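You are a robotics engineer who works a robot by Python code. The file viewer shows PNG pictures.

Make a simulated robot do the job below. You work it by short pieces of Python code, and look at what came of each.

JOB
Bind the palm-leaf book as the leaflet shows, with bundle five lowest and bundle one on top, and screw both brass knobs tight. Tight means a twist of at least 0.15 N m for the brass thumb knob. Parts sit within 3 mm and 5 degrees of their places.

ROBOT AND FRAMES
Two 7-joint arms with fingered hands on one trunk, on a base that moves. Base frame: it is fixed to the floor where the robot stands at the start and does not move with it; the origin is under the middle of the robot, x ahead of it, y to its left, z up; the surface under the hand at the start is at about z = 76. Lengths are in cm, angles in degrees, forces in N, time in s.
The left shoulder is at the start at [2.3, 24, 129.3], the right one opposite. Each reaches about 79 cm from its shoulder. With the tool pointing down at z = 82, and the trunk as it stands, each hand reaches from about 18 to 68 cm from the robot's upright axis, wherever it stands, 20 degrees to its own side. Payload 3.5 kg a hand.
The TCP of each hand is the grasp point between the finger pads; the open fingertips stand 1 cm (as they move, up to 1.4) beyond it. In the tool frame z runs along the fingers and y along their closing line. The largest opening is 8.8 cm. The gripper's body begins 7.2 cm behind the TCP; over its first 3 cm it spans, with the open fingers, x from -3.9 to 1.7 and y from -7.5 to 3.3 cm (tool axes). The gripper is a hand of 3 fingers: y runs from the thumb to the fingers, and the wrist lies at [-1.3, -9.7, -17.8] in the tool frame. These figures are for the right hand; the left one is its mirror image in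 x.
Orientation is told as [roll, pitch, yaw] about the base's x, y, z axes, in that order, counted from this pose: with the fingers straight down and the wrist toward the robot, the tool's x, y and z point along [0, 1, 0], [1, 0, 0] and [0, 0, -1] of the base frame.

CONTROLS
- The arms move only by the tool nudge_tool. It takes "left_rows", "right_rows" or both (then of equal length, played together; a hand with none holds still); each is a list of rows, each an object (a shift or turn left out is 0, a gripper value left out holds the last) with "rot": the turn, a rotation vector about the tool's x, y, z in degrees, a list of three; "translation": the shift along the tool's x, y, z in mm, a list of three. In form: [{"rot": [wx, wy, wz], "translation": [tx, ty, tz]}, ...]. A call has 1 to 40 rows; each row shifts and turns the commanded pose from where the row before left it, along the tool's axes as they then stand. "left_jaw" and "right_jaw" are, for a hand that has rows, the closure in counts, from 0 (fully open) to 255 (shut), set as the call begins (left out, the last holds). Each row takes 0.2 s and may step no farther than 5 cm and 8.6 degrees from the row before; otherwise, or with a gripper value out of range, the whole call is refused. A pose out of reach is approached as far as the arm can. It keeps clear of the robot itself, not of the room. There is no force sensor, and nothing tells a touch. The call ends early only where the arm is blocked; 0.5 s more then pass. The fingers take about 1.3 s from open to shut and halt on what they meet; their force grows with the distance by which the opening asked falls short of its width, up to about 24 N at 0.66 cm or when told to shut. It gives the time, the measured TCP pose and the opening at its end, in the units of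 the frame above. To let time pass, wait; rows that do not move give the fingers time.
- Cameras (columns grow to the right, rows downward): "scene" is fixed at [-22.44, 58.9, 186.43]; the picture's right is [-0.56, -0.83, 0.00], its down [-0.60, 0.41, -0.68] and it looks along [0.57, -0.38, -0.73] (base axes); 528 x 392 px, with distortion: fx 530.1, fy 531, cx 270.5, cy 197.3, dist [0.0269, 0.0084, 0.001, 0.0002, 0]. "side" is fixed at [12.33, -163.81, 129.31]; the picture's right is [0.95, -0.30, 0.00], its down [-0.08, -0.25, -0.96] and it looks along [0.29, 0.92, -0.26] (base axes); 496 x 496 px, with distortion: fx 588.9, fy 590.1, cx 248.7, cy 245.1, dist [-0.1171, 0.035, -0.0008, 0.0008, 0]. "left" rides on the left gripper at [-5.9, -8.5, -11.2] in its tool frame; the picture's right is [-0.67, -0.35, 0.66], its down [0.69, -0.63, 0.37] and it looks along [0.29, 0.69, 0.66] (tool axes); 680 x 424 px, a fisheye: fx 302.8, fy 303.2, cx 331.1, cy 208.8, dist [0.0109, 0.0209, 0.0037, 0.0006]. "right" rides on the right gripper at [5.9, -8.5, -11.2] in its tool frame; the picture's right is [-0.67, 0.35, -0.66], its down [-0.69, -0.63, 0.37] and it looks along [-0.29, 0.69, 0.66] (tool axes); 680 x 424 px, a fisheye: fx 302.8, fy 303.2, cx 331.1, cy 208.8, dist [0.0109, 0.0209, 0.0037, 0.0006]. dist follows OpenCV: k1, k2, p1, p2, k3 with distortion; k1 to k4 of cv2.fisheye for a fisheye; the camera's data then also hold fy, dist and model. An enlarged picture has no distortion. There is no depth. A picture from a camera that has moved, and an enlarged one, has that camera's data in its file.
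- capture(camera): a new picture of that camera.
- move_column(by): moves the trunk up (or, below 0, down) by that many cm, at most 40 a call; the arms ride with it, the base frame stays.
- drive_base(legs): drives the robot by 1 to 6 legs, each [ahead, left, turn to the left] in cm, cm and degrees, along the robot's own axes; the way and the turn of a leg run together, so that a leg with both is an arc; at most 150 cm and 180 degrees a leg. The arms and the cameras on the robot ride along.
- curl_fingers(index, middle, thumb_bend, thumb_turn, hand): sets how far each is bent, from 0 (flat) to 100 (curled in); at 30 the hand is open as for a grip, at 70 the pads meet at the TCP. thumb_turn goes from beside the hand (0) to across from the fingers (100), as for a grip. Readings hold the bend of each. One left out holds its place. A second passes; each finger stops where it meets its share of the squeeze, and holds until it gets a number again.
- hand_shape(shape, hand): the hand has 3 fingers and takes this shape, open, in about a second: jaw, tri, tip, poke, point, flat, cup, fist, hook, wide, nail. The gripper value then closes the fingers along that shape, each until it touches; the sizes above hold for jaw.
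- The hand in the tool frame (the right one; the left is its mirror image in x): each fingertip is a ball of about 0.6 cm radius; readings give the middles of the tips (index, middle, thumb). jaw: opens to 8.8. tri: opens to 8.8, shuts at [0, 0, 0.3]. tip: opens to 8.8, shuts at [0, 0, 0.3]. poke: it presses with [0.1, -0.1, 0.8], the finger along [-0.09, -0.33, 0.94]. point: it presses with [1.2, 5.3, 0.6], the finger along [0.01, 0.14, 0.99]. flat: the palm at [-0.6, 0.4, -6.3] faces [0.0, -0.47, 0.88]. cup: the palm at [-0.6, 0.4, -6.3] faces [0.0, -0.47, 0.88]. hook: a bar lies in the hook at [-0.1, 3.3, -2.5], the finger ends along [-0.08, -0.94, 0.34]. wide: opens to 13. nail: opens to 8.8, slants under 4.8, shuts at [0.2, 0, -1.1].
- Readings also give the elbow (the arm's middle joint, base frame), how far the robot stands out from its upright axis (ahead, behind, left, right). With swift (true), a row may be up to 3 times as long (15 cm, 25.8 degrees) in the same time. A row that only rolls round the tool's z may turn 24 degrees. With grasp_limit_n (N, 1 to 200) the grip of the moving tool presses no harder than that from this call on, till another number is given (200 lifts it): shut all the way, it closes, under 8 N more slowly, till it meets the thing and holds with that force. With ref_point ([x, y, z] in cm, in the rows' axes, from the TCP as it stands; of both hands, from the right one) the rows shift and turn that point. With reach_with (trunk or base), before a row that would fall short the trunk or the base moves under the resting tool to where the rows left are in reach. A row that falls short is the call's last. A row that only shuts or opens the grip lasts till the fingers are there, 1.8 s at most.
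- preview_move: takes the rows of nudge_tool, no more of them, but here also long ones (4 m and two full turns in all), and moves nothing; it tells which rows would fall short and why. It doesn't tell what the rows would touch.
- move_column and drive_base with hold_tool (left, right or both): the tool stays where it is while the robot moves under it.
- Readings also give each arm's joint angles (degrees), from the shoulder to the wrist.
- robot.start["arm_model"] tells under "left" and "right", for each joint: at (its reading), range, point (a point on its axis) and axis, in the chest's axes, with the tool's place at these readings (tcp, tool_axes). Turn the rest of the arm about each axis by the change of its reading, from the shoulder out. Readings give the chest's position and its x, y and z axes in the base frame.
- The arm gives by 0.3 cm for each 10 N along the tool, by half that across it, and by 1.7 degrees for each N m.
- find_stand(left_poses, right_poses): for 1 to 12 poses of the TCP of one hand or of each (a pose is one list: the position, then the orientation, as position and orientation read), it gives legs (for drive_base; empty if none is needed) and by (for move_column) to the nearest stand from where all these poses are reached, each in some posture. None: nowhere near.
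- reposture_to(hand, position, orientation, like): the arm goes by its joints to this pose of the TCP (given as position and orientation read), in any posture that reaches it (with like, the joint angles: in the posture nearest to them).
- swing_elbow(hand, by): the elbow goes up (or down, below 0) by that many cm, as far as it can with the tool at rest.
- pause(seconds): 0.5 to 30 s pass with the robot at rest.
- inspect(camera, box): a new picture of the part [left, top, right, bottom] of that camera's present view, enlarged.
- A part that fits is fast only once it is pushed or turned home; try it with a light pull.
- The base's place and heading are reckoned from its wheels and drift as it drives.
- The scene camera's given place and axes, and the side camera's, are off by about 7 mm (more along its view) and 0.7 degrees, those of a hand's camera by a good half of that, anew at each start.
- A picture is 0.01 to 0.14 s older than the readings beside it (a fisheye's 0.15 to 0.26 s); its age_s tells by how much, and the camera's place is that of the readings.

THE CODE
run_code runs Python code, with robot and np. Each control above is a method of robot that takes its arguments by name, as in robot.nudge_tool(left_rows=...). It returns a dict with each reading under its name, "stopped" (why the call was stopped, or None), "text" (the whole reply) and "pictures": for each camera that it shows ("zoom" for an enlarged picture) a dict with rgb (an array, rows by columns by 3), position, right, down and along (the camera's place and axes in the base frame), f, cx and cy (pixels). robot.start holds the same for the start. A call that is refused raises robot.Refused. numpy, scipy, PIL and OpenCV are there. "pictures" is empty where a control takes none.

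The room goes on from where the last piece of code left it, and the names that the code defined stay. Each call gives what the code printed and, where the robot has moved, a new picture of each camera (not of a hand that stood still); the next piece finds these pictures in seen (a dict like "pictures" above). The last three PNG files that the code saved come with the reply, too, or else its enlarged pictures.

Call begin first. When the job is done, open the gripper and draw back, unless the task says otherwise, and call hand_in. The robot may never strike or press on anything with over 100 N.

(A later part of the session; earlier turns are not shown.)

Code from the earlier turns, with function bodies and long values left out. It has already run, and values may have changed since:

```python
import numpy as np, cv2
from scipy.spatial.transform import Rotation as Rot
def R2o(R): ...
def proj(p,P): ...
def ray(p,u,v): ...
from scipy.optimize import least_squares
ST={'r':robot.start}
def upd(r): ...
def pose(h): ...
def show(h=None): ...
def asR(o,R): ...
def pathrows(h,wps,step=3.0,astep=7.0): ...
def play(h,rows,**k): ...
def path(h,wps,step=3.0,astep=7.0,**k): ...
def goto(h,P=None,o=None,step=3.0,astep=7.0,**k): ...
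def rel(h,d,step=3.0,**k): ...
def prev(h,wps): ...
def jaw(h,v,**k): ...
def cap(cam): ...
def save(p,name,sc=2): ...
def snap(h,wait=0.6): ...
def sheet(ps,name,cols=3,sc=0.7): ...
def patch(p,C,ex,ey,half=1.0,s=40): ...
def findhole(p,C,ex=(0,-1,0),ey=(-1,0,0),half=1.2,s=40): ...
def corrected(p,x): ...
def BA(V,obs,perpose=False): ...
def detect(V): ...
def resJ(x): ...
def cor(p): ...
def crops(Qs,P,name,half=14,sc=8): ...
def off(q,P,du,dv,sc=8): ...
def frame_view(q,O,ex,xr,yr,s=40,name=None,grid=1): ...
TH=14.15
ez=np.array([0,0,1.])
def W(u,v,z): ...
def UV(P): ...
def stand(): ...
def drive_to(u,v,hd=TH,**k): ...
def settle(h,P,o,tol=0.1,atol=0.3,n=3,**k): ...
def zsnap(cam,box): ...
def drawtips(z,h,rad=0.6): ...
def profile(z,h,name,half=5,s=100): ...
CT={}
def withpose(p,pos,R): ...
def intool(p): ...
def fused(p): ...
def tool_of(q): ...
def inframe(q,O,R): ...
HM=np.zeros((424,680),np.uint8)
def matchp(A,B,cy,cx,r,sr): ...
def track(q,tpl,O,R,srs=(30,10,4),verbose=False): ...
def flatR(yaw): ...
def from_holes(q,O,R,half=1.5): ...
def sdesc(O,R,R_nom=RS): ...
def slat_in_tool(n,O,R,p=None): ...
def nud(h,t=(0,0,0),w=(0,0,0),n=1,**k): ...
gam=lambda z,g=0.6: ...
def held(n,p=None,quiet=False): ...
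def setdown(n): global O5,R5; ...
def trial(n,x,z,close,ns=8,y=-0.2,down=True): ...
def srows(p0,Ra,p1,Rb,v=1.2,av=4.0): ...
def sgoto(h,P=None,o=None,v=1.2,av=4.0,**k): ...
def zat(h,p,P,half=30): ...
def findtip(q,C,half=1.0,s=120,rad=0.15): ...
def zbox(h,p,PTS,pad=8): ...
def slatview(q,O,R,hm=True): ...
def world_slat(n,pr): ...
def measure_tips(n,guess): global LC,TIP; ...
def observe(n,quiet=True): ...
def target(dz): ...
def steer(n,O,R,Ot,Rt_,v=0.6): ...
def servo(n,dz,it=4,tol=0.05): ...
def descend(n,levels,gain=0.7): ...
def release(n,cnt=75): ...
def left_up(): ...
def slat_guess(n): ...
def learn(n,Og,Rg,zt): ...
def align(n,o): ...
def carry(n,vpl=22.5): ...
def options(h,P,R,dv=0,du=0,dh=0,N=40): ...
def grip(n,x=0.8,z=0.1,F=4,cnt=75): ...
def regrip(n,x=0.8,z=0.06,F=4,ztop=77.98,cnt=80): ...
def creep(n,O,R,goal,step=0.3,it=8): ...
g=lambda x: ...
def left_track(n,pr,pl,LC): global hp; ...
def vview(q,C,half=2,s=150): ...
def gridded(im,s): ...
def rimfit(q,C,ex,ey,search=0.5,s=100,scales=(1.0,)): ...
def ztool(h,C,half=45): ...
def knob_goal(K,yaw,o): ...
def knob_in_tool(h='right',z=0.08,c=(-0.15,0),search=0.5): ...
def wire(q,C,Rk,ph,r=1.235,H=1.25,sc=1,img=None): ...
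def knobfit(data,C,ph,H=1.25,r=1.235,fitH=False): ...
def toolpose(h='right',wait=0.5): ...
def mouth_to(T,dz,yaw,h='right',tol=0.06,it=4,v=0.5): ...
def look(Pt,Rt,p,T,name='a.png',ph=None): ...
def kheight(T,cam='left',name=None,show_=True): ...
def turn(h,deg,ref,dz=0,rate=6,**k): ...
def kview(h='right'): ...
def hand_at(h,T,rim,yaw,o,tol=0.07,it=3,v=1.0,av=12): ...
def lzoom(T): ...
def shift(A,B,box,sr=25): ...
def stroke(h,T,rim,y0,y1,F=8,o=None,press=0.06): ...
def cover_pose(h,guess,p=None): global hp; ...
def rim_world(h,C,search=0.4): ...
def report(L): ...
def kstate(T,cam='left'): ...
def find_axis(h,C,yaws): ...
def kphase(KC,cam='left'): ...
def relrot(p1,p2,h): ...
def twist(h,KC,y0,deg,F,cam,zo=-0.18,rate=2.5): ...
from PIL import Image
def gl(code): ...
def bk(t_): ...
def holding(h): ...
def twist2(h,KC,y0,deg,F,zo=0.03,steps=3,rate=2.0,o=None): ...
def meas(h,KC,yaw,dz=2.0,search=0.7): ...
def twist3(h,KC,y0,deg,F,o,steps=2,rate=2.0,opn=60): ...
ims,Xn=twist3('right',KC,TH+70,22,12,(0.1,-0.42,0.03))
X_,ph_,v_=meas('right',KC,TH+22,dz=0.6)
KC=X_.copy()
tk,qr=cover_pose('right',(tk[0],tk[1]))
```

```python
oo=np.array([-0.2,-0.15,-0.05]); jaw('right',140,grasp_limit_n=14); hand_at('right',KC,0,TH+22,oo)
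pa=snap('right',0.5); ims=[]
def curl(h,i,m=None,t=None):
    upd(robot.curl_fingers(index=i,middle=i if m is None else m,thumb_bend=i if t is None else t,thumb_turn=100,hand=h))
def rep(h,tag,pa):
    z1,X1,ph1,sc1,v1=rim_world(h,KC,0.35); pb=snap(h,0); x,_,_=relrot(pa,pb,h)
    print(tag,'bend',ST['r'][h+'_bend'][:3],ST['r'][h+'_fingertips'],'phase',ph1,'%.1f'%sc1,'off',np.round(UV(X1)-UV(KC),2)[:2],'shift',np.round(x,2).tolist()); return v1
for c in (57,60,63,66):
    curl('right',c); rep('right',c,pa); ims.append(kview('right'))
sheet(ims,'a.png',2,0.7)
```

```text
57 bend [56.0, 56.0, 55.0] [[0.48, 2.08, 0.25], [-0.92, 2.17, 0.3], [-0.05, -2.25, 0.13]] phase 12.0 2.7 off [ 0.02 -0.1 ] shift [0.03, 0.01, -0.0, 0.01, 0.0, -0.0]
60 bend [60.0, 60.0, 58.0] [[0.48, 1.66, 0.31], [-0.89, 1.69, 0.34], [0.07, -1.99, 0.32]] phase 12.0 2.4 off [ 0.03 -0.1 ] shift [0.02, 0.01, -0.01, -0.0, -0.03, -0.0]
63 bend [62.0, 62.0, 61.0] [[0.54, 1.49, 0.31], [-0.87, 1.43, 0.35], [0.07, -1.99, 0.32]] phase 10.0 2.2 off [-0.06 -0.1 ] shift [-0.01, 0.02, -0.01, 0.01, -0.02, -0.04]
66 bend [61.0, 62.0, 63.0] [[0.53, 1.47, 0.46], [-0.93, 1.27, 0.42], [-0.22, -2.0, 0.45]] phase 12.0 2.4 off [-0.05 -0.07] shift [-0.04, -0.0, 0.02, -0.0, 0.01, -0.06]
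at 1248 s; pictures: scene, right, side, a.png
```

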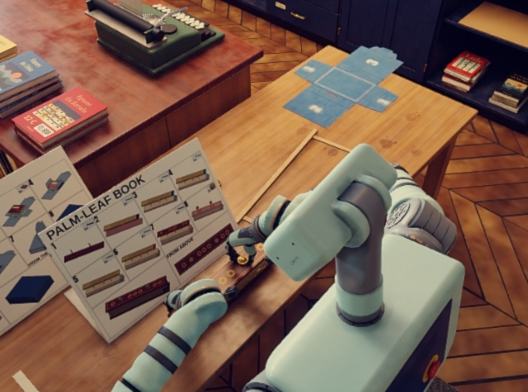

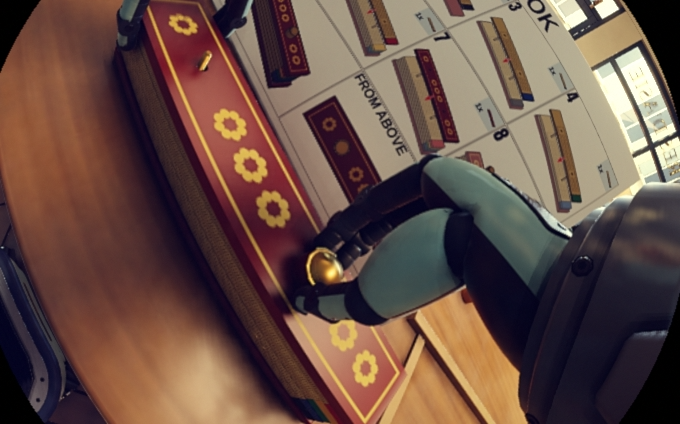

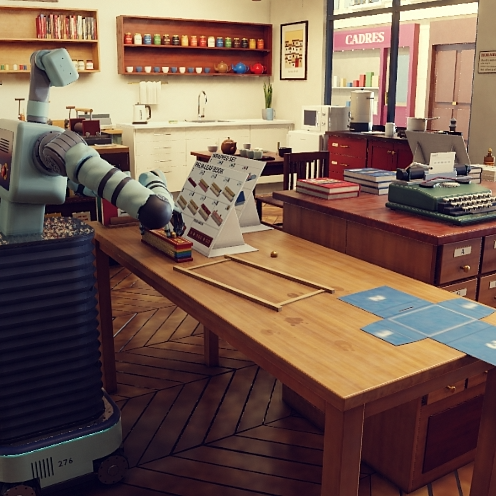

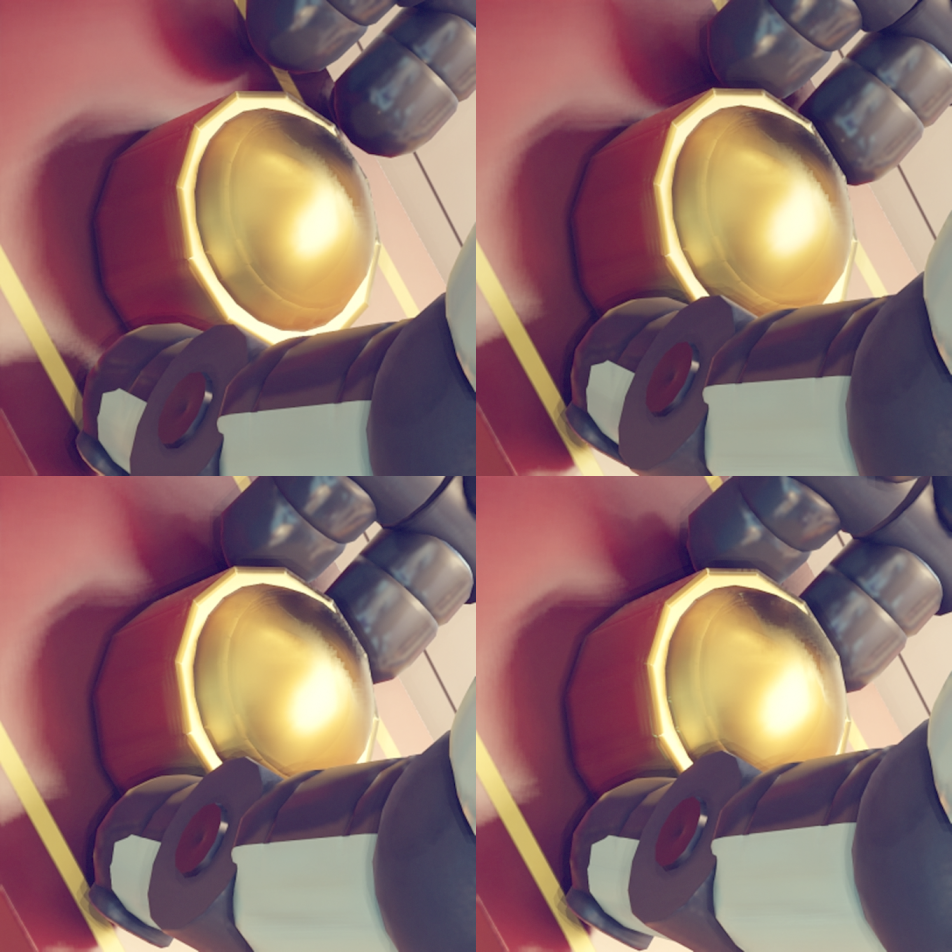

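```python
def release(h,c=56):
    p=snap(h,0.5); curl(h,c); pc=snap(h,0.6); x,err,n=relrot(p,pc,h); z2,X2,ph2,sc2,v2=rim_world(h,KC,0.6)
    dP=p['Rt'].T@(pc['tcp']-p['tcp']); dR=np.degrees(Rot.from_matrix(p['Rt'].T@pc['Rt']).as_rotvec())
    Pt,Rt=tool_of(fused(p)); kt=Rt.T@(X2-Pt); Ff=x[3:]*np.array([10/0.15,10/0.15,10/0.3]); Mz=x[2]/1.7-(kt[0]*Ff[1]-kt[1]*Ff[0])/100
    print('released: phase',ph2,'%.1f'%sc2,'off',np.round(UV(X2)-UV(KC),2)[:2],'spring-back',np.round(x,3).tolist(),'%.2f'%err,'readings',np.round(dR,2),np.round(dP,2),'knob in tool',np.round(kt,2),'TORQUE %.3f'%Mz); return X2,ph2,Mz
curl('right',69); rep('right',69,pa); ims=[kview('right')]
for i in range(4):
    turn('right',5,oo,rate=1.7); z1,X1,ph1,sc1,v1=rim_world('right',KC,0.35)
    print(5*i+5,ST['r']['right_bend'][:3],ST['r']['right_fingertips'],'phase',ph1,'%.1f'%sc1,'off',np.round(UV(X1)-UV(KC),2)[:2])
    if i%2: ims.append(kview('right'))
    if not holding('right'): break
X_,ph_,M_=release('right'); ims.append(kview('right'))
sheet(ims,'a.png',2,0.7)
```

```text
69 bend [60.0, 63.0, 69.0] [[0.41, 1.34, 0.48], [-1.02, 1.19, 0.57], [-0.16, -2.03, 0.52]] phase 12.0 2.3 off [-0.05 -0.06] shift [-0.03, -0.02, 0.03, -0.02, 0.02, -0.07]
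5 [61.0, 63.0, 69.0] [[0.41, 1.34, 0.48], [-1.02, 1.19, 0.57], [-0.2, -1.94, 0.48]] phase 12.0 2.3 off [-0.02 -0.07]
10 [61.0, 62.0, 69.0] [[0.55, 1.31, 0.51], [-1.04, 1.28, 0.51], [-0.43, -1.88, 0.51]] phase 12.0 2.5 off [-0.13 -0.01]
15 [61.0, 63.0, 69.0] [[0.55, 1.31, 0.51], [-0.91, 1.27, 0.58], [-0.49, -1.94, 0.35]] phase 12.0 2.6 off [-0.1  -0.04]
20 [62.0, 62.0, 69.0] [[0.55, 1.31, 0.51], [-0.91, 1.27, 0.58], [-0.6, -1.89, 0.42]] phase 10.0 2.4 off [-0.12 -0.12]
released: phase 12.0 2.1 off [ 0.05 -0.06] spring-back [-0.034, 0.039, 0.064, 0.087, 0.038, 0.01] 0.06 readings [-0.1  0.2  0.2] [ 0.09  0.11 -0.05] knob in tool [-0.21 -0.12 -0.05] TORQUE 0.036
at 1259 s; pictures: scene, right, side, a.png
```

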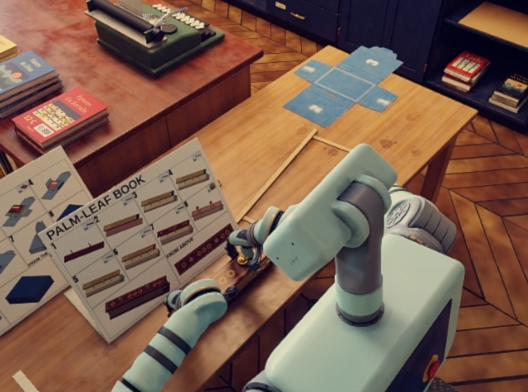

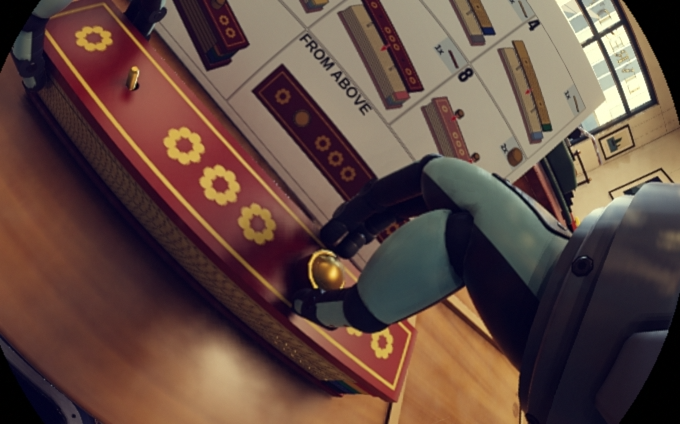

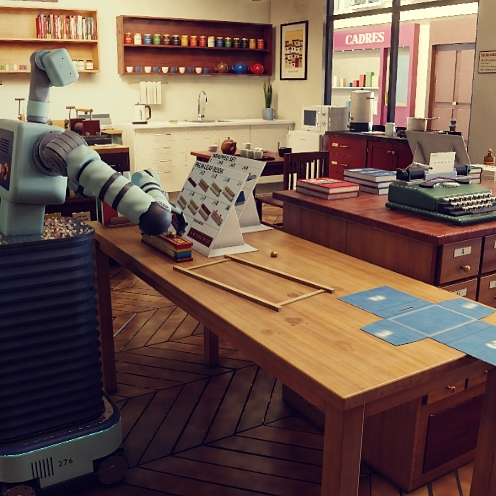

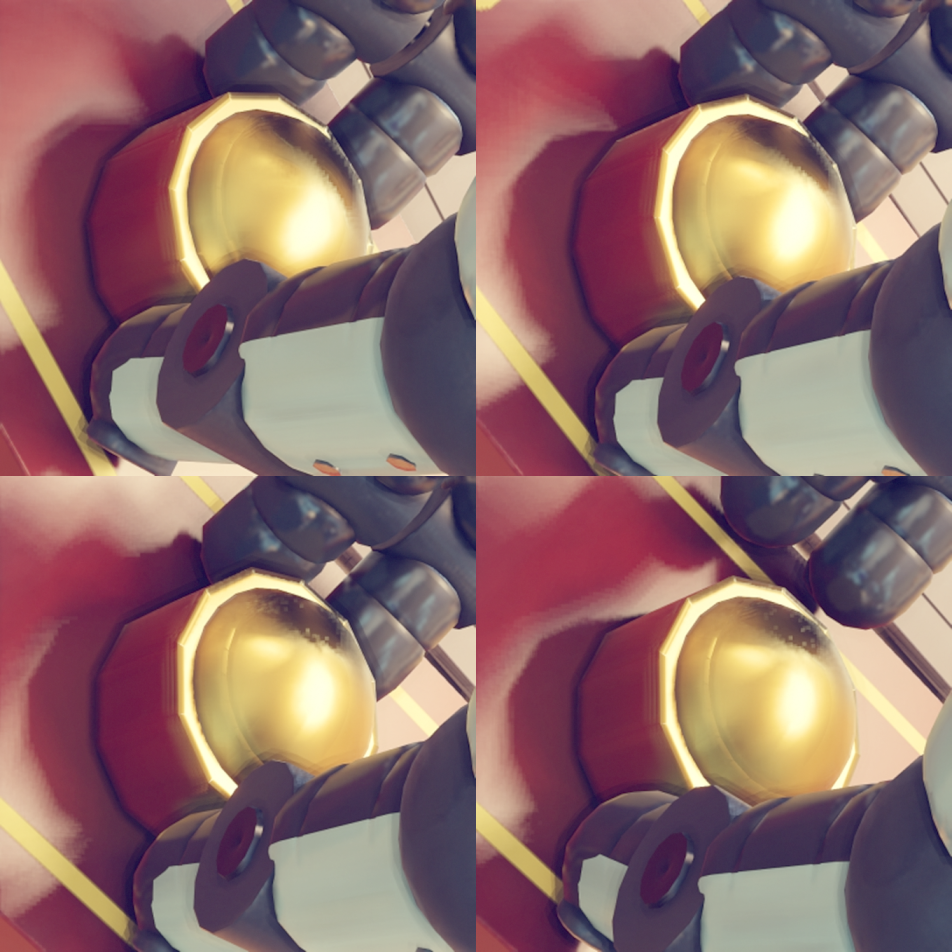

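```python
KC=X_.copy(); oo=np.array([-0.2,-0.2,-0.05]); hand_at('right',KC,0,TH+24,oo); pa=snap('right',0.5); ims=[]
for c in (63,70,75,80):
    curl('right',c); rep('right',c,pa); ims.append(kview('right'))
    if not holding('right'): break
sheet(ims,'a.png',2,0.7)
```

```text
63 bend [61.0, 61.0, 61.0] [[0.57, 1.61, 0.43], [-0.84, 1.43, 0.39], [0.03, -1.87, 0.26]] phase 12.0 2.3 off [-0.03  0.02] shift [-0.02, -0.0, -0.0, 0.0, -0.0, -0.04]
70 bend [60.0, 61.0, 68.0] [[0.59, 1.4, 0.51], [-1.08, 1.31, 0.63], [-0.02, -1.83, 0.5]] phase 12.0 2.2 off [-0.1   0.04] shift [-0.06, -0.04, 0.04, -0.05, 0.04, -0.09]
75 bend [60.0, 62.0, 69.0] [[0.8, 1.42, 0.52], [-0.88, 1.31, 0.58], [-0.02, -1.83, 0.5]] phase 12.0 2.2 off [-0.16  0.03] shift [-0.02, -0.08, 0.06, -0.1, 0.02, -0.03]
80 bend [60.0, 62.0, 69.0] [[0.65, 1.47, 0.51], [-0.88, 1.31, 0.58], [-0.05, -1.74, 0.59]] phase 12.0 2.3 off [-0.16  0.02] shift [-0.0, -0.1, 0.08, -0.13, 0.0, 0.0]
at 1267 s; pictures: scene, right, side, a.png
```

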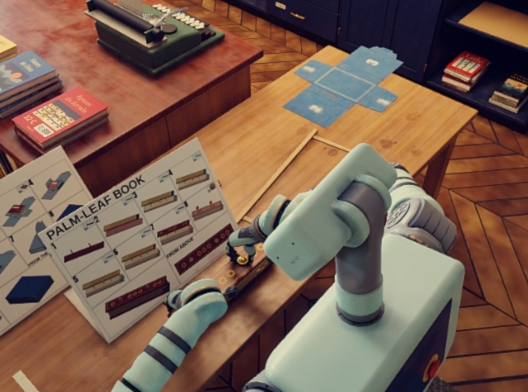

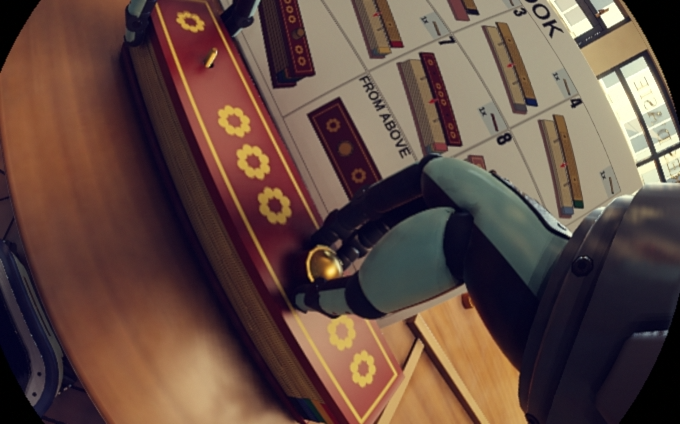

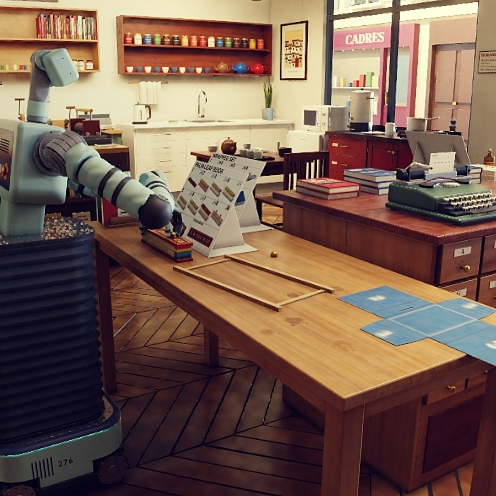

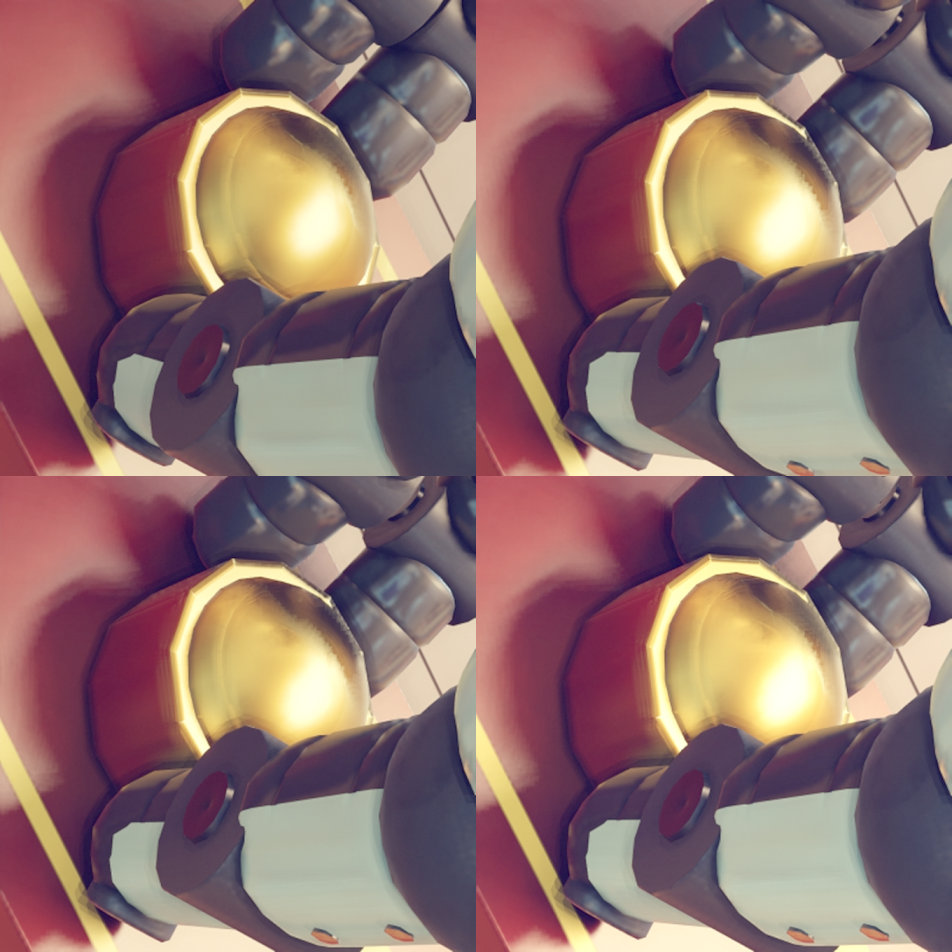

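```python
ims=[]
for i in range(5):
    turn('right',5,oo,rate=1.7); z1,X1,ph1,sc1,v1=rim_world('right',KC,0.35)
    print(5*i+5,ST['r']['right_bend'][:3],ST['r']['right_fingertips'],'phase',ph1,'%.1f'%sc1,'off',np.round(UV(X1)-UV(KC),2)[:2])
    if i%2==0: ims.append(kview('right'))
    if not holding('right'): break
X_,ph_,M_=release('right'); ims.append(kview('right'))
sheet(ims,'a.png',2,0.7)
```

```text
5 [60.0, 62.0, 69.0] [[0.65, 1.47, 0.51], [-0.92, 1.19, 0.64], [-0.07, -1.84, 0.49]] phase 12.0 2.4 off [-0.12 -0.01]
10 [60.0, 63.0, 69.0] [[0.66, 1.49, 0.52], [-0.85, 1.23, 0.44], [-0.18, -1.76, 0.42]] phase 12.0 2.5 off [-0.14  0.01]
15 [61.0, 63.0, 69.0] [[0.58, 1.48, 0.51], [-0.85, 1.23, 0.44], [-0.3, -1.81, 0.46]] phase 12.0 2.6 off [-0.1   0.04]
20 [62.0, 64.0, 69.0] [[0.57, 1.26, 0.4], [-0.9, 1.11, 0.53], [-0.49, -1.91, 0.41]] phase 12.0 2.6 off [-0.1   0.09]
25 [62.0, 64.0, 68.0] [[0.57, 1.26, 0.4], [-0.9, 1.11, 0.53], [-0.49, -1.9, 0.42]] phase 14.0 2.7 off [-0.2   0.13]
released: phase 12.0 2.6 off [-0.11  0.14] spring-back [0.024, 0.037, 0.137, 0.08, -0.032, -0.027] 0.05 readings [0.1 0.  0.1] [ 0.14  0.04 -0.15] knob in tool [ 0.07 -0.3  -0.17] TORQUE 0.066
at 1277 s; pictures: scene, right, side, a.png
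```

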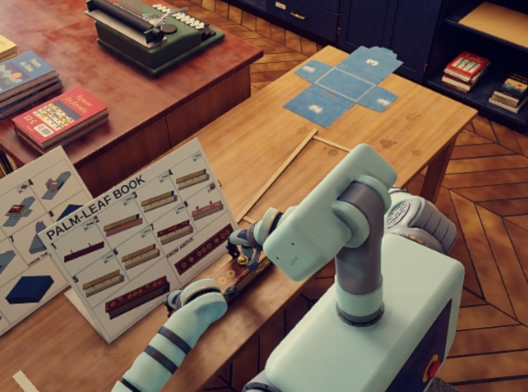

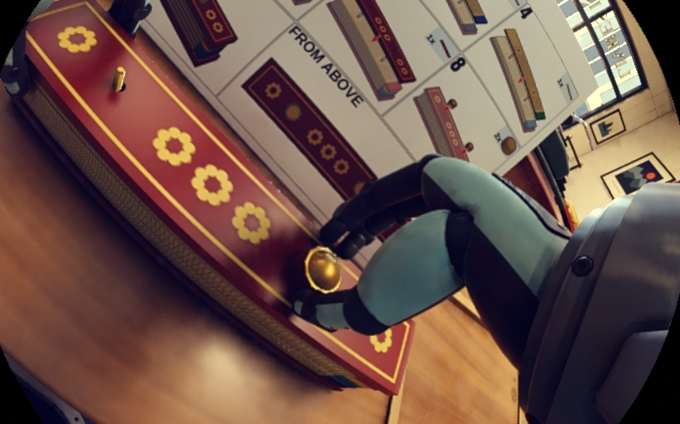

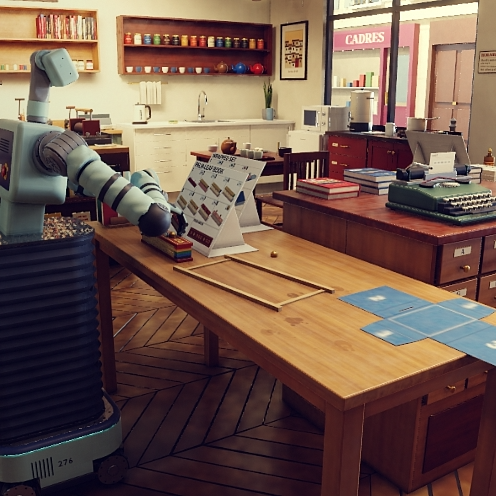

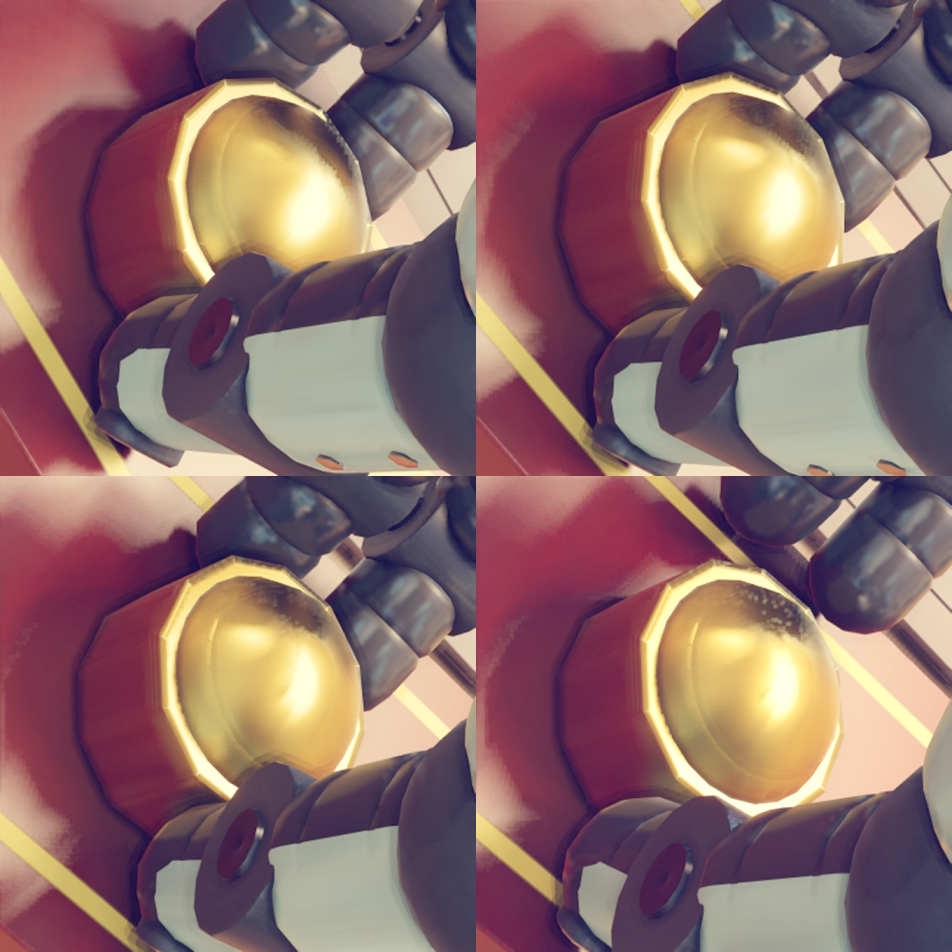

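```python
KC=X_.copy(); oo=np.array([-0.25,-0.2,-0.05]); hand_at('right',KC,0,TH+26,oo); pa=snap('right',0.5); ims=[]
curl('right',63); curl('right',85); rep('right',85,pa)
def stat(h,tag):
    z1,X1,ph1,sc1,v1=rim_world(h,KC,0.35)
    print(tag,ST['r'][h+'_bend'],ST['r'][h+'_fingertips'],'phase',ph1,'%.1f'%sc1,'off',np.round(UV(X1)-UV(KC),2)[:2]); return ph1
turn('right',15,oo,rate=1.7); stat('right','15'); ims.append(kview('right'))
upd(robot.curl_fingers(thumb_turn=93,hand='right')); stat('right','tt93'); ims.append(kview('right'))
if holding('right'):
    turn('right',12,oo,rate=1.7); stat('right','27'); ims.append(kview('right'))
X_,ph_,M_=release('right'); ims.append(kview('right'))
sheet(ims,'a.png',2,0.7)
```

```text
85 bend [64.0, 62.0, 61.0] [[0.67, 1.29, 0.32], [-0.82, 1.55, 0.29], [0.04, -1.75, 0.36]] phase 14.0 2.1 off [-0.04 -0.1 ] shift [-0.02, -0.02, -0.05, -0.02, -0.02, 0.01]
15 [64.0, 61.0, 60.0, 100.0] [[0.61, 1.31, 0.3], [-0.99, 1.59, 0.24], [-0.19, -1.77, 0.39]] phase 20.0 2.3 off [ 0.03 -0.08]
tt93 [64.0, 63.0, 60.0, 99.0] [[0.61, 1.31, 0.3], [-0.96, 1.55, 0.17], [0.34, -1.93, 0.27]] phase 0.0 2.5 off [ 0.02 -0.01]
27 [69.0, 64.0, 63.0, 95.0] [[0.71, 0.96, 0.21], [-1.0, 1.39, 0.22], [1.08, -1.39, 0.22]] phase 2.0 1.5 off [-0.05 -0.21]
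released: phase 2.0 2.0 off [-0.25 -0.15] spring-back [0.148, -0.192, 0.437, -0.119, -0.027, -0.116] 0.12 readings [ 0.  -0.1  0.3] [-0.15 -0.06 -0.02] knob in tool [-0.56 -0.49 -0.11] TORQUE 0.286
at 1293 s; pictures: scene, side, a.png
```

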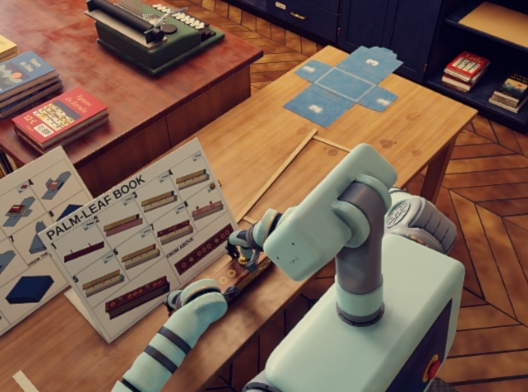

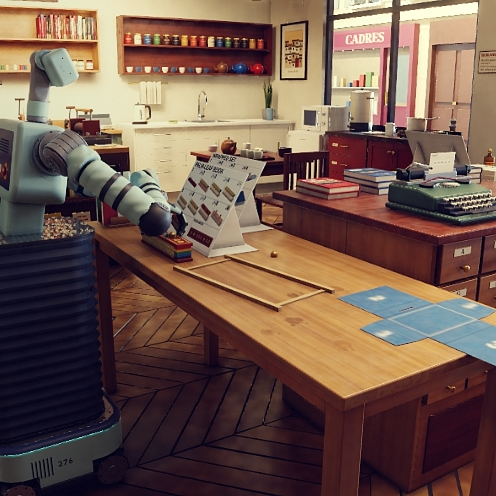

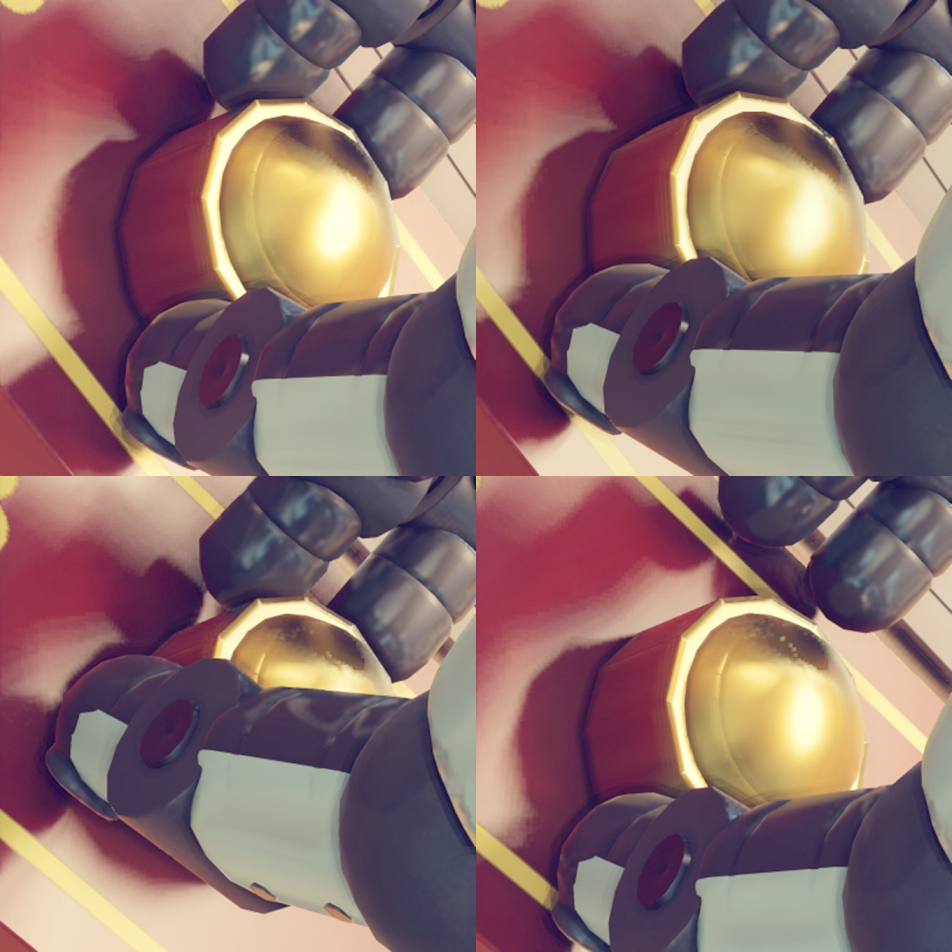

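```python
X_,ph_,v_=meas('right',KC,TH+28,dz=0.3); KC=X_.copy()
oo=np.array([-0.25,-0.15,-0.05]); hand_at('right',KC,0,TH+28,oo); pa=snap('right',0.5); ims=[]
curl('right',63); curl('right',85); rep('right',85,pa); ims.append(kview('right'))
for i in range(3):
    if not holding('right'): break
    turn('right',10,oo,rate=1.7); stat('right',10*i+10)
    if i: ims.append(kview('right'))
X_,ph_,M_=release('right'); ims.append(kview('right'))
sheet(ims,'a.png',2,0.7)
```

```text
rim [47.72 10.   83.44] phase 2.0 2.2
85 bend [63.0, 63.0, 62.0] [[0.59, 1.45, 0.36], [-0.83, 1.41, 0.36], [0.27, -1.74, 0.24]] phase 2.0 2.0 off [-0.03  0.01] shift [0.02, 0.01, 0.07, 0.04, 0.0, 0.01]
10 [65.0, 62.0, 60.0, 100.0] [[0.54, 1.29, 0.26], [-0.94, 1.48, 0.35], [0.04, -1.69, 0.17]] phase 0.0 2.1 off [-0.01 -0.19]
20 [65.0, 61.0, 60.0, 100.0] [[0.61, 1.21, 0.24], [-0.91, 1.7, 0.35], [-0.06, -1.76, 0.22]] phase 2.0 2.1 off [ 0.15 -0.19]
30 [66.0, 60.0, 60.0, 100.0] [[0.59, 1.11, 0.3], [-0.91, 1.7, 0.35], [-0.21, -1.65, 0.15]] phase 4.0 2.1 off [ 0.03 -0.19]
released: phase 4.0 2.9 off [ 0.11 -0.2 ] spring-back [-0.006, -0.027, 0.139, -0.162, -0.04, 0.054] 0.06 readings [-0.   0.   0.1] [-0.26 -0.03  0.03] knob in tool [-0.67  0.05 -0.03] TORQUE 0.059
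at 1308 s; pictures: scene, side, a.png
```

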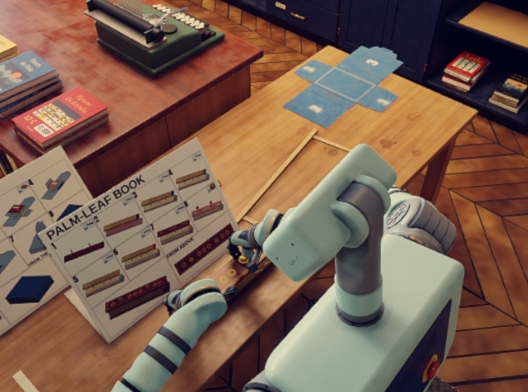

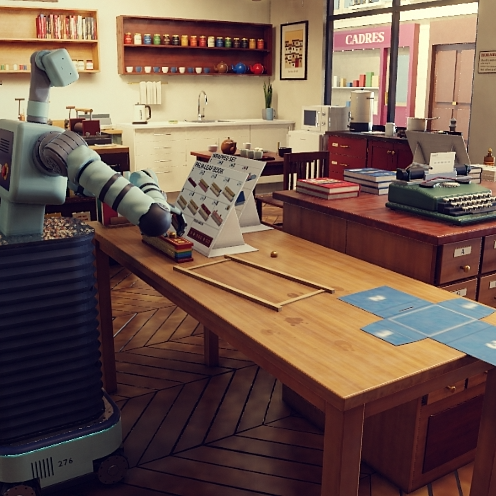

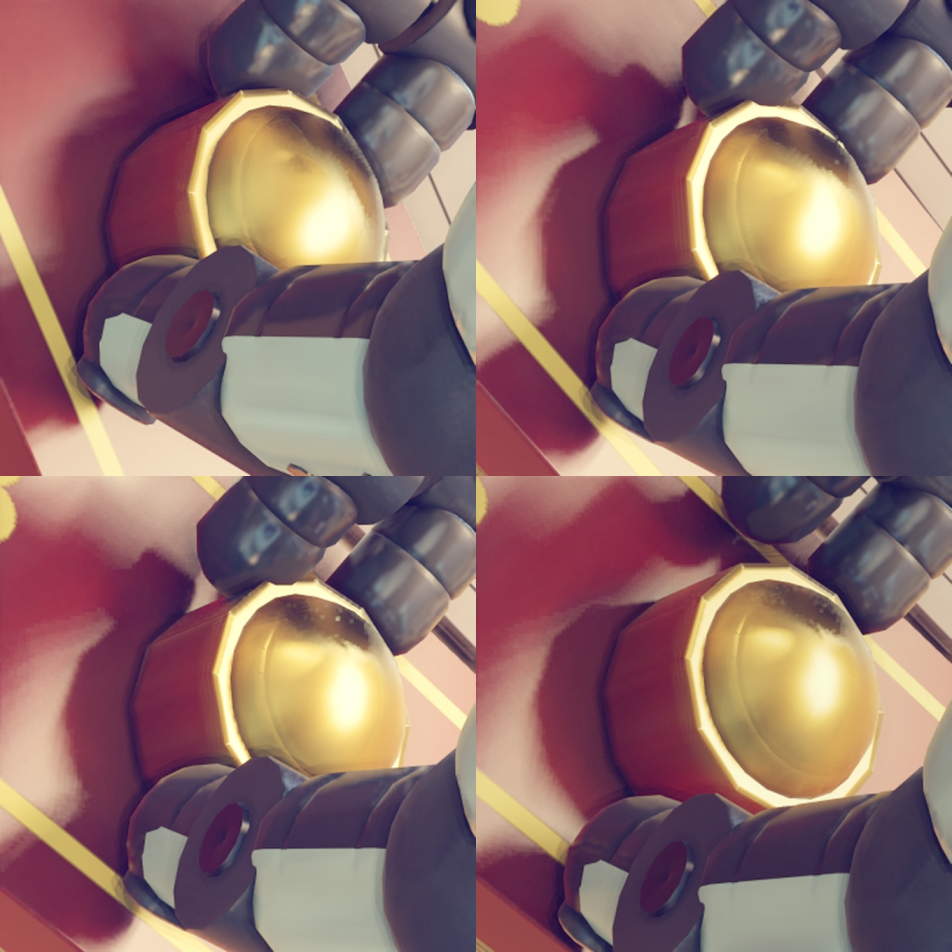

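```python
X_,ph_,v_=meas('right',KC,TH+15,dz=0.3); KC=X_.copy()
upd(robot.curl_fingers(index=48,middle=56,thumb_bend=56,thumb_turn=97,hand='right')); upd(robot.pause(seconds=0.5)); print(ST['r']['right_bend'],ST['r']['right_fingertips'])
oo=np.array([-0.2,-0.1,-0.05]); hand_at('right',KC,0,TH+15,oo); print(ST['r']['right_bend'],ST['r']['right_fingertips'])
Image.fromarray(kview('right')).save('a.png')
```

```text
rim [47.73  9.82 83.44] phase 6.0 2.3
[48.0, 56.0, 55.0, 99.0] [[0.52, 2.95, 0.27], [-0.86, 2.12, 0.23], [0.31, -2.35, 0.17]]
[48.0, 56.0, 55.0, 99.0] [[0.52, 2.95, 0.27], [-0.86, 2.12, 0.23], [0.31, -2.35, 0.17]]
at 1314 s; pictures: scene, right, side, a.png
```

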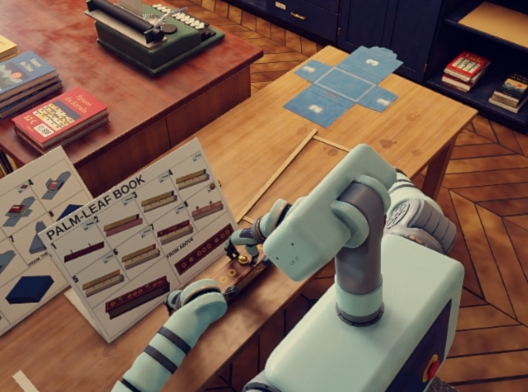

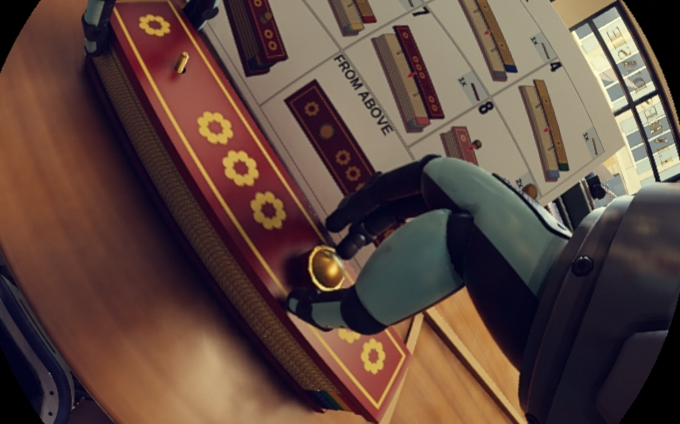

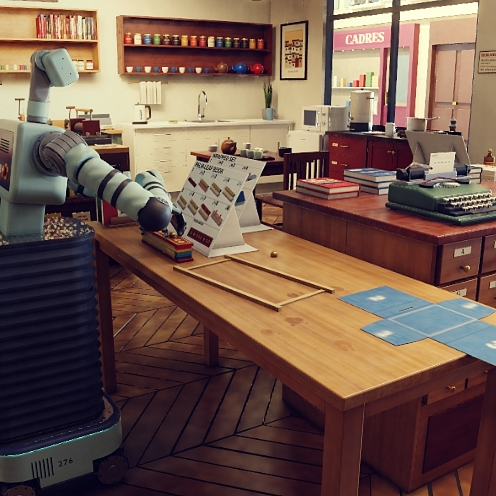

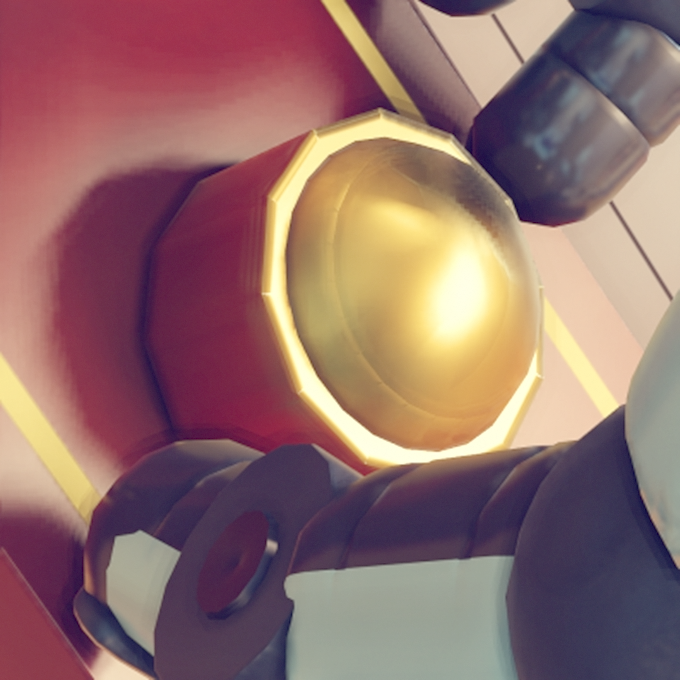

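```python
def release(h,c=55,tt=None):
    p=snap(h,0.5); k={} if tt is None else {'thumb_turn':tt}
    upd(robot.curl_fingers(index=48,middle=c,thumb_bend=c,hand=h,**k)); pc=snap(h,0.8); x,err,n=relrot(p,pc,h); z2,X2,ph2,sc2,v2=rim_world(h,KC,0.6)
    dP=p['Rt'].T@(pc['tcp']-p['tcp']); dR=np.degrees(Rot.from_matrix(p['Rt'].T@pc['Rt']).as_rotvec())
    Pt,Rt=tool_of(fused(p)); kt=Rt.T@(X2-Pt); Ff=x[3:]*np.array([10/0.15,10/0.15,10/0.3]); Mz=x[2]/1.7-(kt[0]*Ff[1]-kt[1]*Ff[0])/100
    print('released: phase',ph2,'%.1f'%sc2,'off',np.round(UV(X2)-UV(KC),2)[:2],'spring-back',np.round(x,3).tolist(),'%.2f'%err,'readings',np.round(dR,2),np.round(dP,2),'knob in tool',np.round(kt,2),'TORQUE %.3f'%Mz,ST['r'][h+'_fingertips']); return X2,ph2,Mz
pa=snap('right',0.5); ims=[]
for c in (63,85):
    upd(robot.curl_fingers(middle=c,thumb_bend=c,hand='right')); rep('right',c,pa); ims.append(kview('right'))
upd(robot.pause(seconds=1.5)); rep('right','wait',pa); ims.append(kview('right'))
X_,ph_,M_=release('right'); ims.append(kview('right'))
sheet(ims,'a.png',2,0.7)
```

```text
63 bend [48.0, 60.0, 59.0] [[0.52, 2.95, 0.27], [-0.89, 1.57, 0.42], [0.34, -1.63, 0.38]] phase 6.0 2.1 off [0.03 0.02] shift [-0.01, -0.01, -0.03, 0.0, 0.01, -0.02]
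85 bend [48.0, 59.0, 63.0] [[0.52, 2.95, 0.27], [-1.0, 1.7, 0.4], [0.31, -1.43, 0.21]] phase 6.0 2.3 off [0.15 0.01] shift [0.02, 0.0, -0.18, -0.0, -0.16, 0.01]
wait bend [48.0, 57.0, 62.0] [[0.52, 2.95, 0.27], [-0.88, 2.02, 0.39], [0.48, -1.18, 0.23]] phase 0.0 1.9 off [ 0.35 -0.16] shift [-0.09, 0.06, -0.43, -0.1, -0.1, 0.07]
released: phase 4.0 2.7 off [0.19 0.08] spring-back [0.033, -0.026, 0.332, 0.063, 0.076, -0.056] 0.12 readings [-0.  -0.1  0.1] [0.17 0.02 0.1 ] knob in tool [-0.15  0.29  0.03] TORQUE 0.215 [[0.52, 2.95, 0.27], [-0.83, 2.14, 0.33], [0.32, -2.3, 0.37]]
at 1323 s; pictures: scene, side, a.png
```

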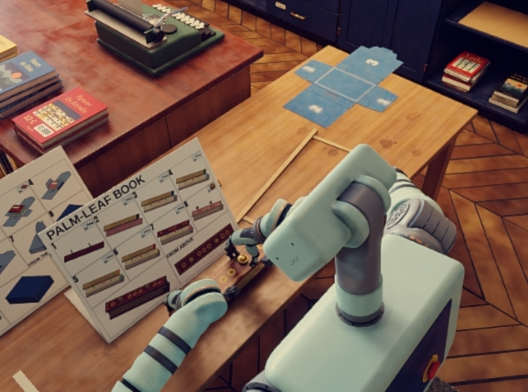

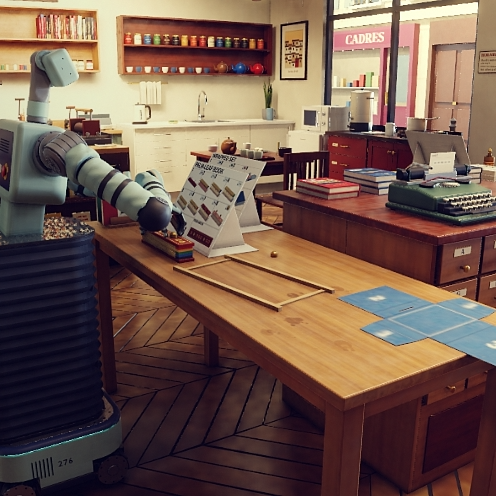

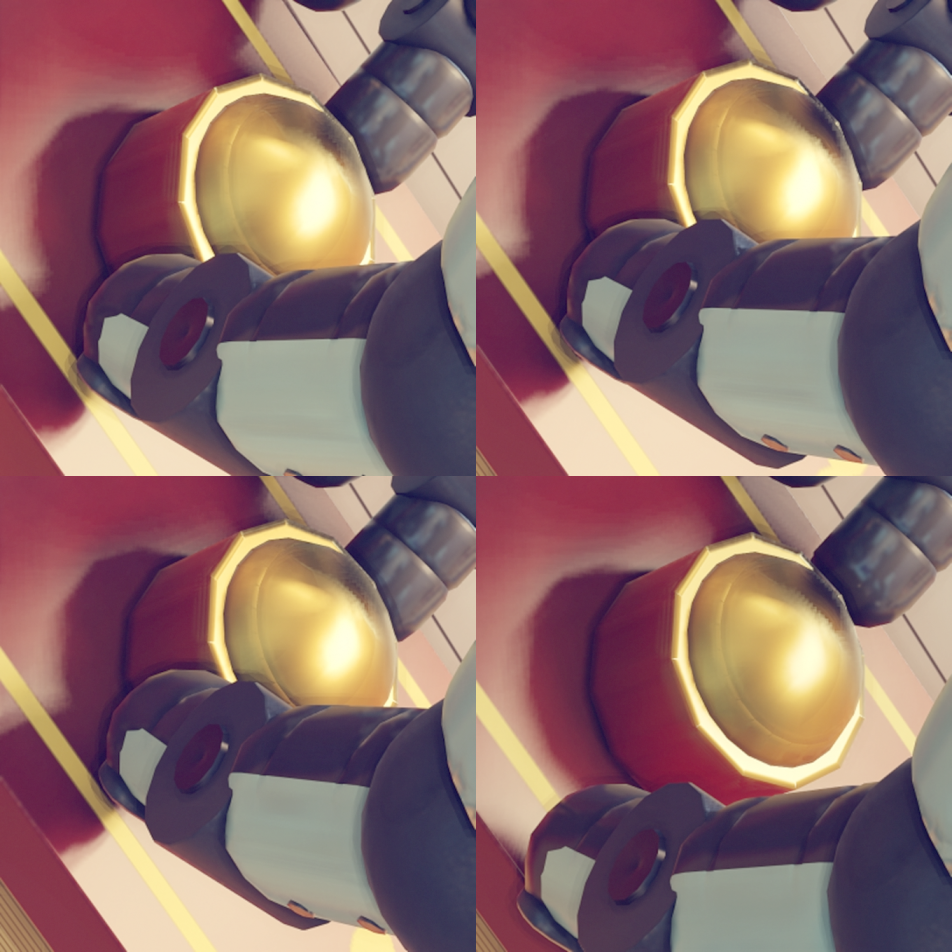

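```python
def relrot(p1,p2,h,dbg=None):
    M=(1-cv2.dilate(HM if h=='right' else np.ascontiguousarray(HM[:,::-1]),np.ones((25,25)))).astype(np.uint8)
    yy,xx=np.mgrid[:424,:680]; M[np.hypot(xx-331,yy-209)>325]=0
    q=fused(p1); Pt,Rt=tool_of(q)
    # mask the book, the fingers and the other hand
    B=np.array([W(u,v,z) for u in (44.2,48,51.8) for v in np.arange(-1,34.1,1.0) for z in (76,80,84.3)])
    oh='left' if h=='right' else 'right'; Po,Ro=pose(oh)
    Hh=np.array([Po+Ro@np.array([x,y,z]) for x in (-4,0,4) for y in (-9,-4,0,5) for z in (0,-4,-8,-12,-18)])
    Fg=np.array([Pt+Rt@np.array([x,y,z]) for x in (-2,0,2) for y in (-4,-2,0,2,4) for z in (1,-1,-3,-5)])
    for Q_,r_px in ((B,14),(Hh,22),(Fg,18)):
        for (u,v),P in zip(proj(q,Q_),Q_):
            if np.isfinite(u) and abs(u)<3000 and abs(v)<3000: cv2.circle(M,(int(u),int(v)),int(r_px*min(2,20/np.linalg.norm(P-q['position']))+3),0,-1)
    g1,g2=[cv2.GaussianBlur(cv2.cvtColor(p['rgb'],cv2.COLOR_RGB2GRAY),(0,0),0.7) for p in (p1,p2)]
    a=cv2.goodFeaturesToTrack(g1,700,0.004,7,mask=M); b,st,_=cv2.calcOpticalFlowPyrLK(g1,g2,a,None,winSize=(17,17),maxLevel=2,criteria=(3,50,0.001))
    a=a[st[:,0]==1,0];b=b[st[:,0]==1,0]; X=[]; o=q['position']
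    e1=(W(59,43,76)-W(56.2,1.3,76)); e1/=np.linalg.norm(e1); nh=np.cross(e1,ez); nl=nh*np.cos(np.radians(25))-ez*np.sin(np.radians(25))
    for u,v in a:
        d=ray(q,u,v); t=300
        if d[2]<0:
            c2=UV(o+d*(76-o[2])/d[2]); t=(76-o[2])/d[2] if 35.4<c2[0]<100 and -80<c2[1]<90 else min(300,-o[2]/d[2])
        tl=(W(56.2,1.3,76)-o)@nl/(d@nl)
        if tl>0 and 1<UV(o+d*tl)[1]<45 and 76<(o+d*tl)[2]<103: t=tl
        X.append(o+d*t)
    X=np.array(X); A,Rm=CT[h]
    def f(x):
        R=Rt@Rot.from_rotvec(np.radians(x[:3])).as_matrix(); return (proj(withpose(q,Pt+Rt@x[3:]+R@A,R@Rm),X)-b).ravel()
    s=least_squares(f,np.zeros(6),loss='cauchy',f_scale=0.5); s=least_squares(f,s.x,loss='cauchy',f_scale=0.12)
    if dbg:
        im=cv2.resize(p1['rgb'],None,fx=2,fy=2); im[cv2.resize(M,None,fx=2,fy=2)==0]//=2; rs=s.fun.reshape(-1,2)
        for (u,v),(u2,v2),e in zip(a,b,rs): cv2.line(im,(int(2*u),int(2*v)),(int(2*u+12*(u2-u)),int(2*v+12*(v2-v))),(0,255,0) if np.hypot(*e)<0.2 else (255,0,0),1); cv2.circle(im,(int(2*u),int(2*v)),1,(0,0,255),-1)
        Image.fromarray(im).save(dbg)
    return s.x,np.median(np.abs(s.fun)),len(X)
KC=X_.copy(); oo=np.array([-0.25,-0.2,-0.05]); hand_at('right',KC,0,TH+15,oo)
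PICS=[snap('right',0.5)]; ims=[]
upd(robot.curl_fingers(middle=63,thumb_bend=63,hand='right')); PICS.append(snap('right',0.5))
upd(robot.curl_fingers(middle=85,thumb_bend=85,hand='right'))
for i in range(2):
    PICS.append(snap('right',0.8)); stat('right',i); ims.append(kview('right'))
X_,ph_,M_=release('right'); PICS.append(snap('right',0))
for p_ in PICS[1:]: x_,e_,n_=relrot(PICS[0],p_,'right'); print(np.round(x_,3).tolist(),'%.3f'%e_,n_, np.round(PICS[0]['Rt'].T@(p_['tcp']-PICS[0]['tcp']),2))
relrot(PICS[-2],PICS[-1],'right','b.png'); sheet(ims,'a.png',2,0.7)
```

```text
0 [48.0, 59.0, 65.0, 99.0] [[0.52, 2.95, 0.27], [-1.0, 1.83, 0.36], [0.4, -1.42, 0.24]] phase 4.0 1.6 off [ 0.35 -0.15]
1 [48.0, 62.0, 79.0, 97.0] [[0.52, 2.95, 0.27], [-0.91, 1.83, 0.01], [0.92, 0.12, -0.25]] phase 14.0 1.1 off [0.18 0.01]
released: phase 4.0 3.1 off [ 0.6  -0.03] spring-back [0.226, -0.092, 0.24, -0.152, 0.023, 0.339] 0.07 readings [ 0.1 -0.   0.2] [-0.11  0.06  0.42] knob in tool [-0.61  0.42  0.4 ] TORQUE 0.108 [[0.52, 2.95, 0.27], [-0.86, 2.13, 0.24], [0.34, -2.36, 0.38]]
[0.021, -0.019, 0.002, 0.011, -0.039, -0.027] 0.307 229 [ 0.01 -0.02 -0.01]
[0.121, -0.092, -0.161, 0.032, -0.122, -0.061] 0.320 228 [ 0.02 -0.06 -0.14]
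[-0.361, -0.049, -0.105, 0.145, 0.018, -0.528] 0.450 228 [ 0.19 -0.03 -0.45]
[0.016, -0.014, 0.005, 0.043, 0.004, -0.028] 0.286 230 [0.09 0.14 0.01]
at 1334 s; pictures: scene, right, side, b.png, a.png
```

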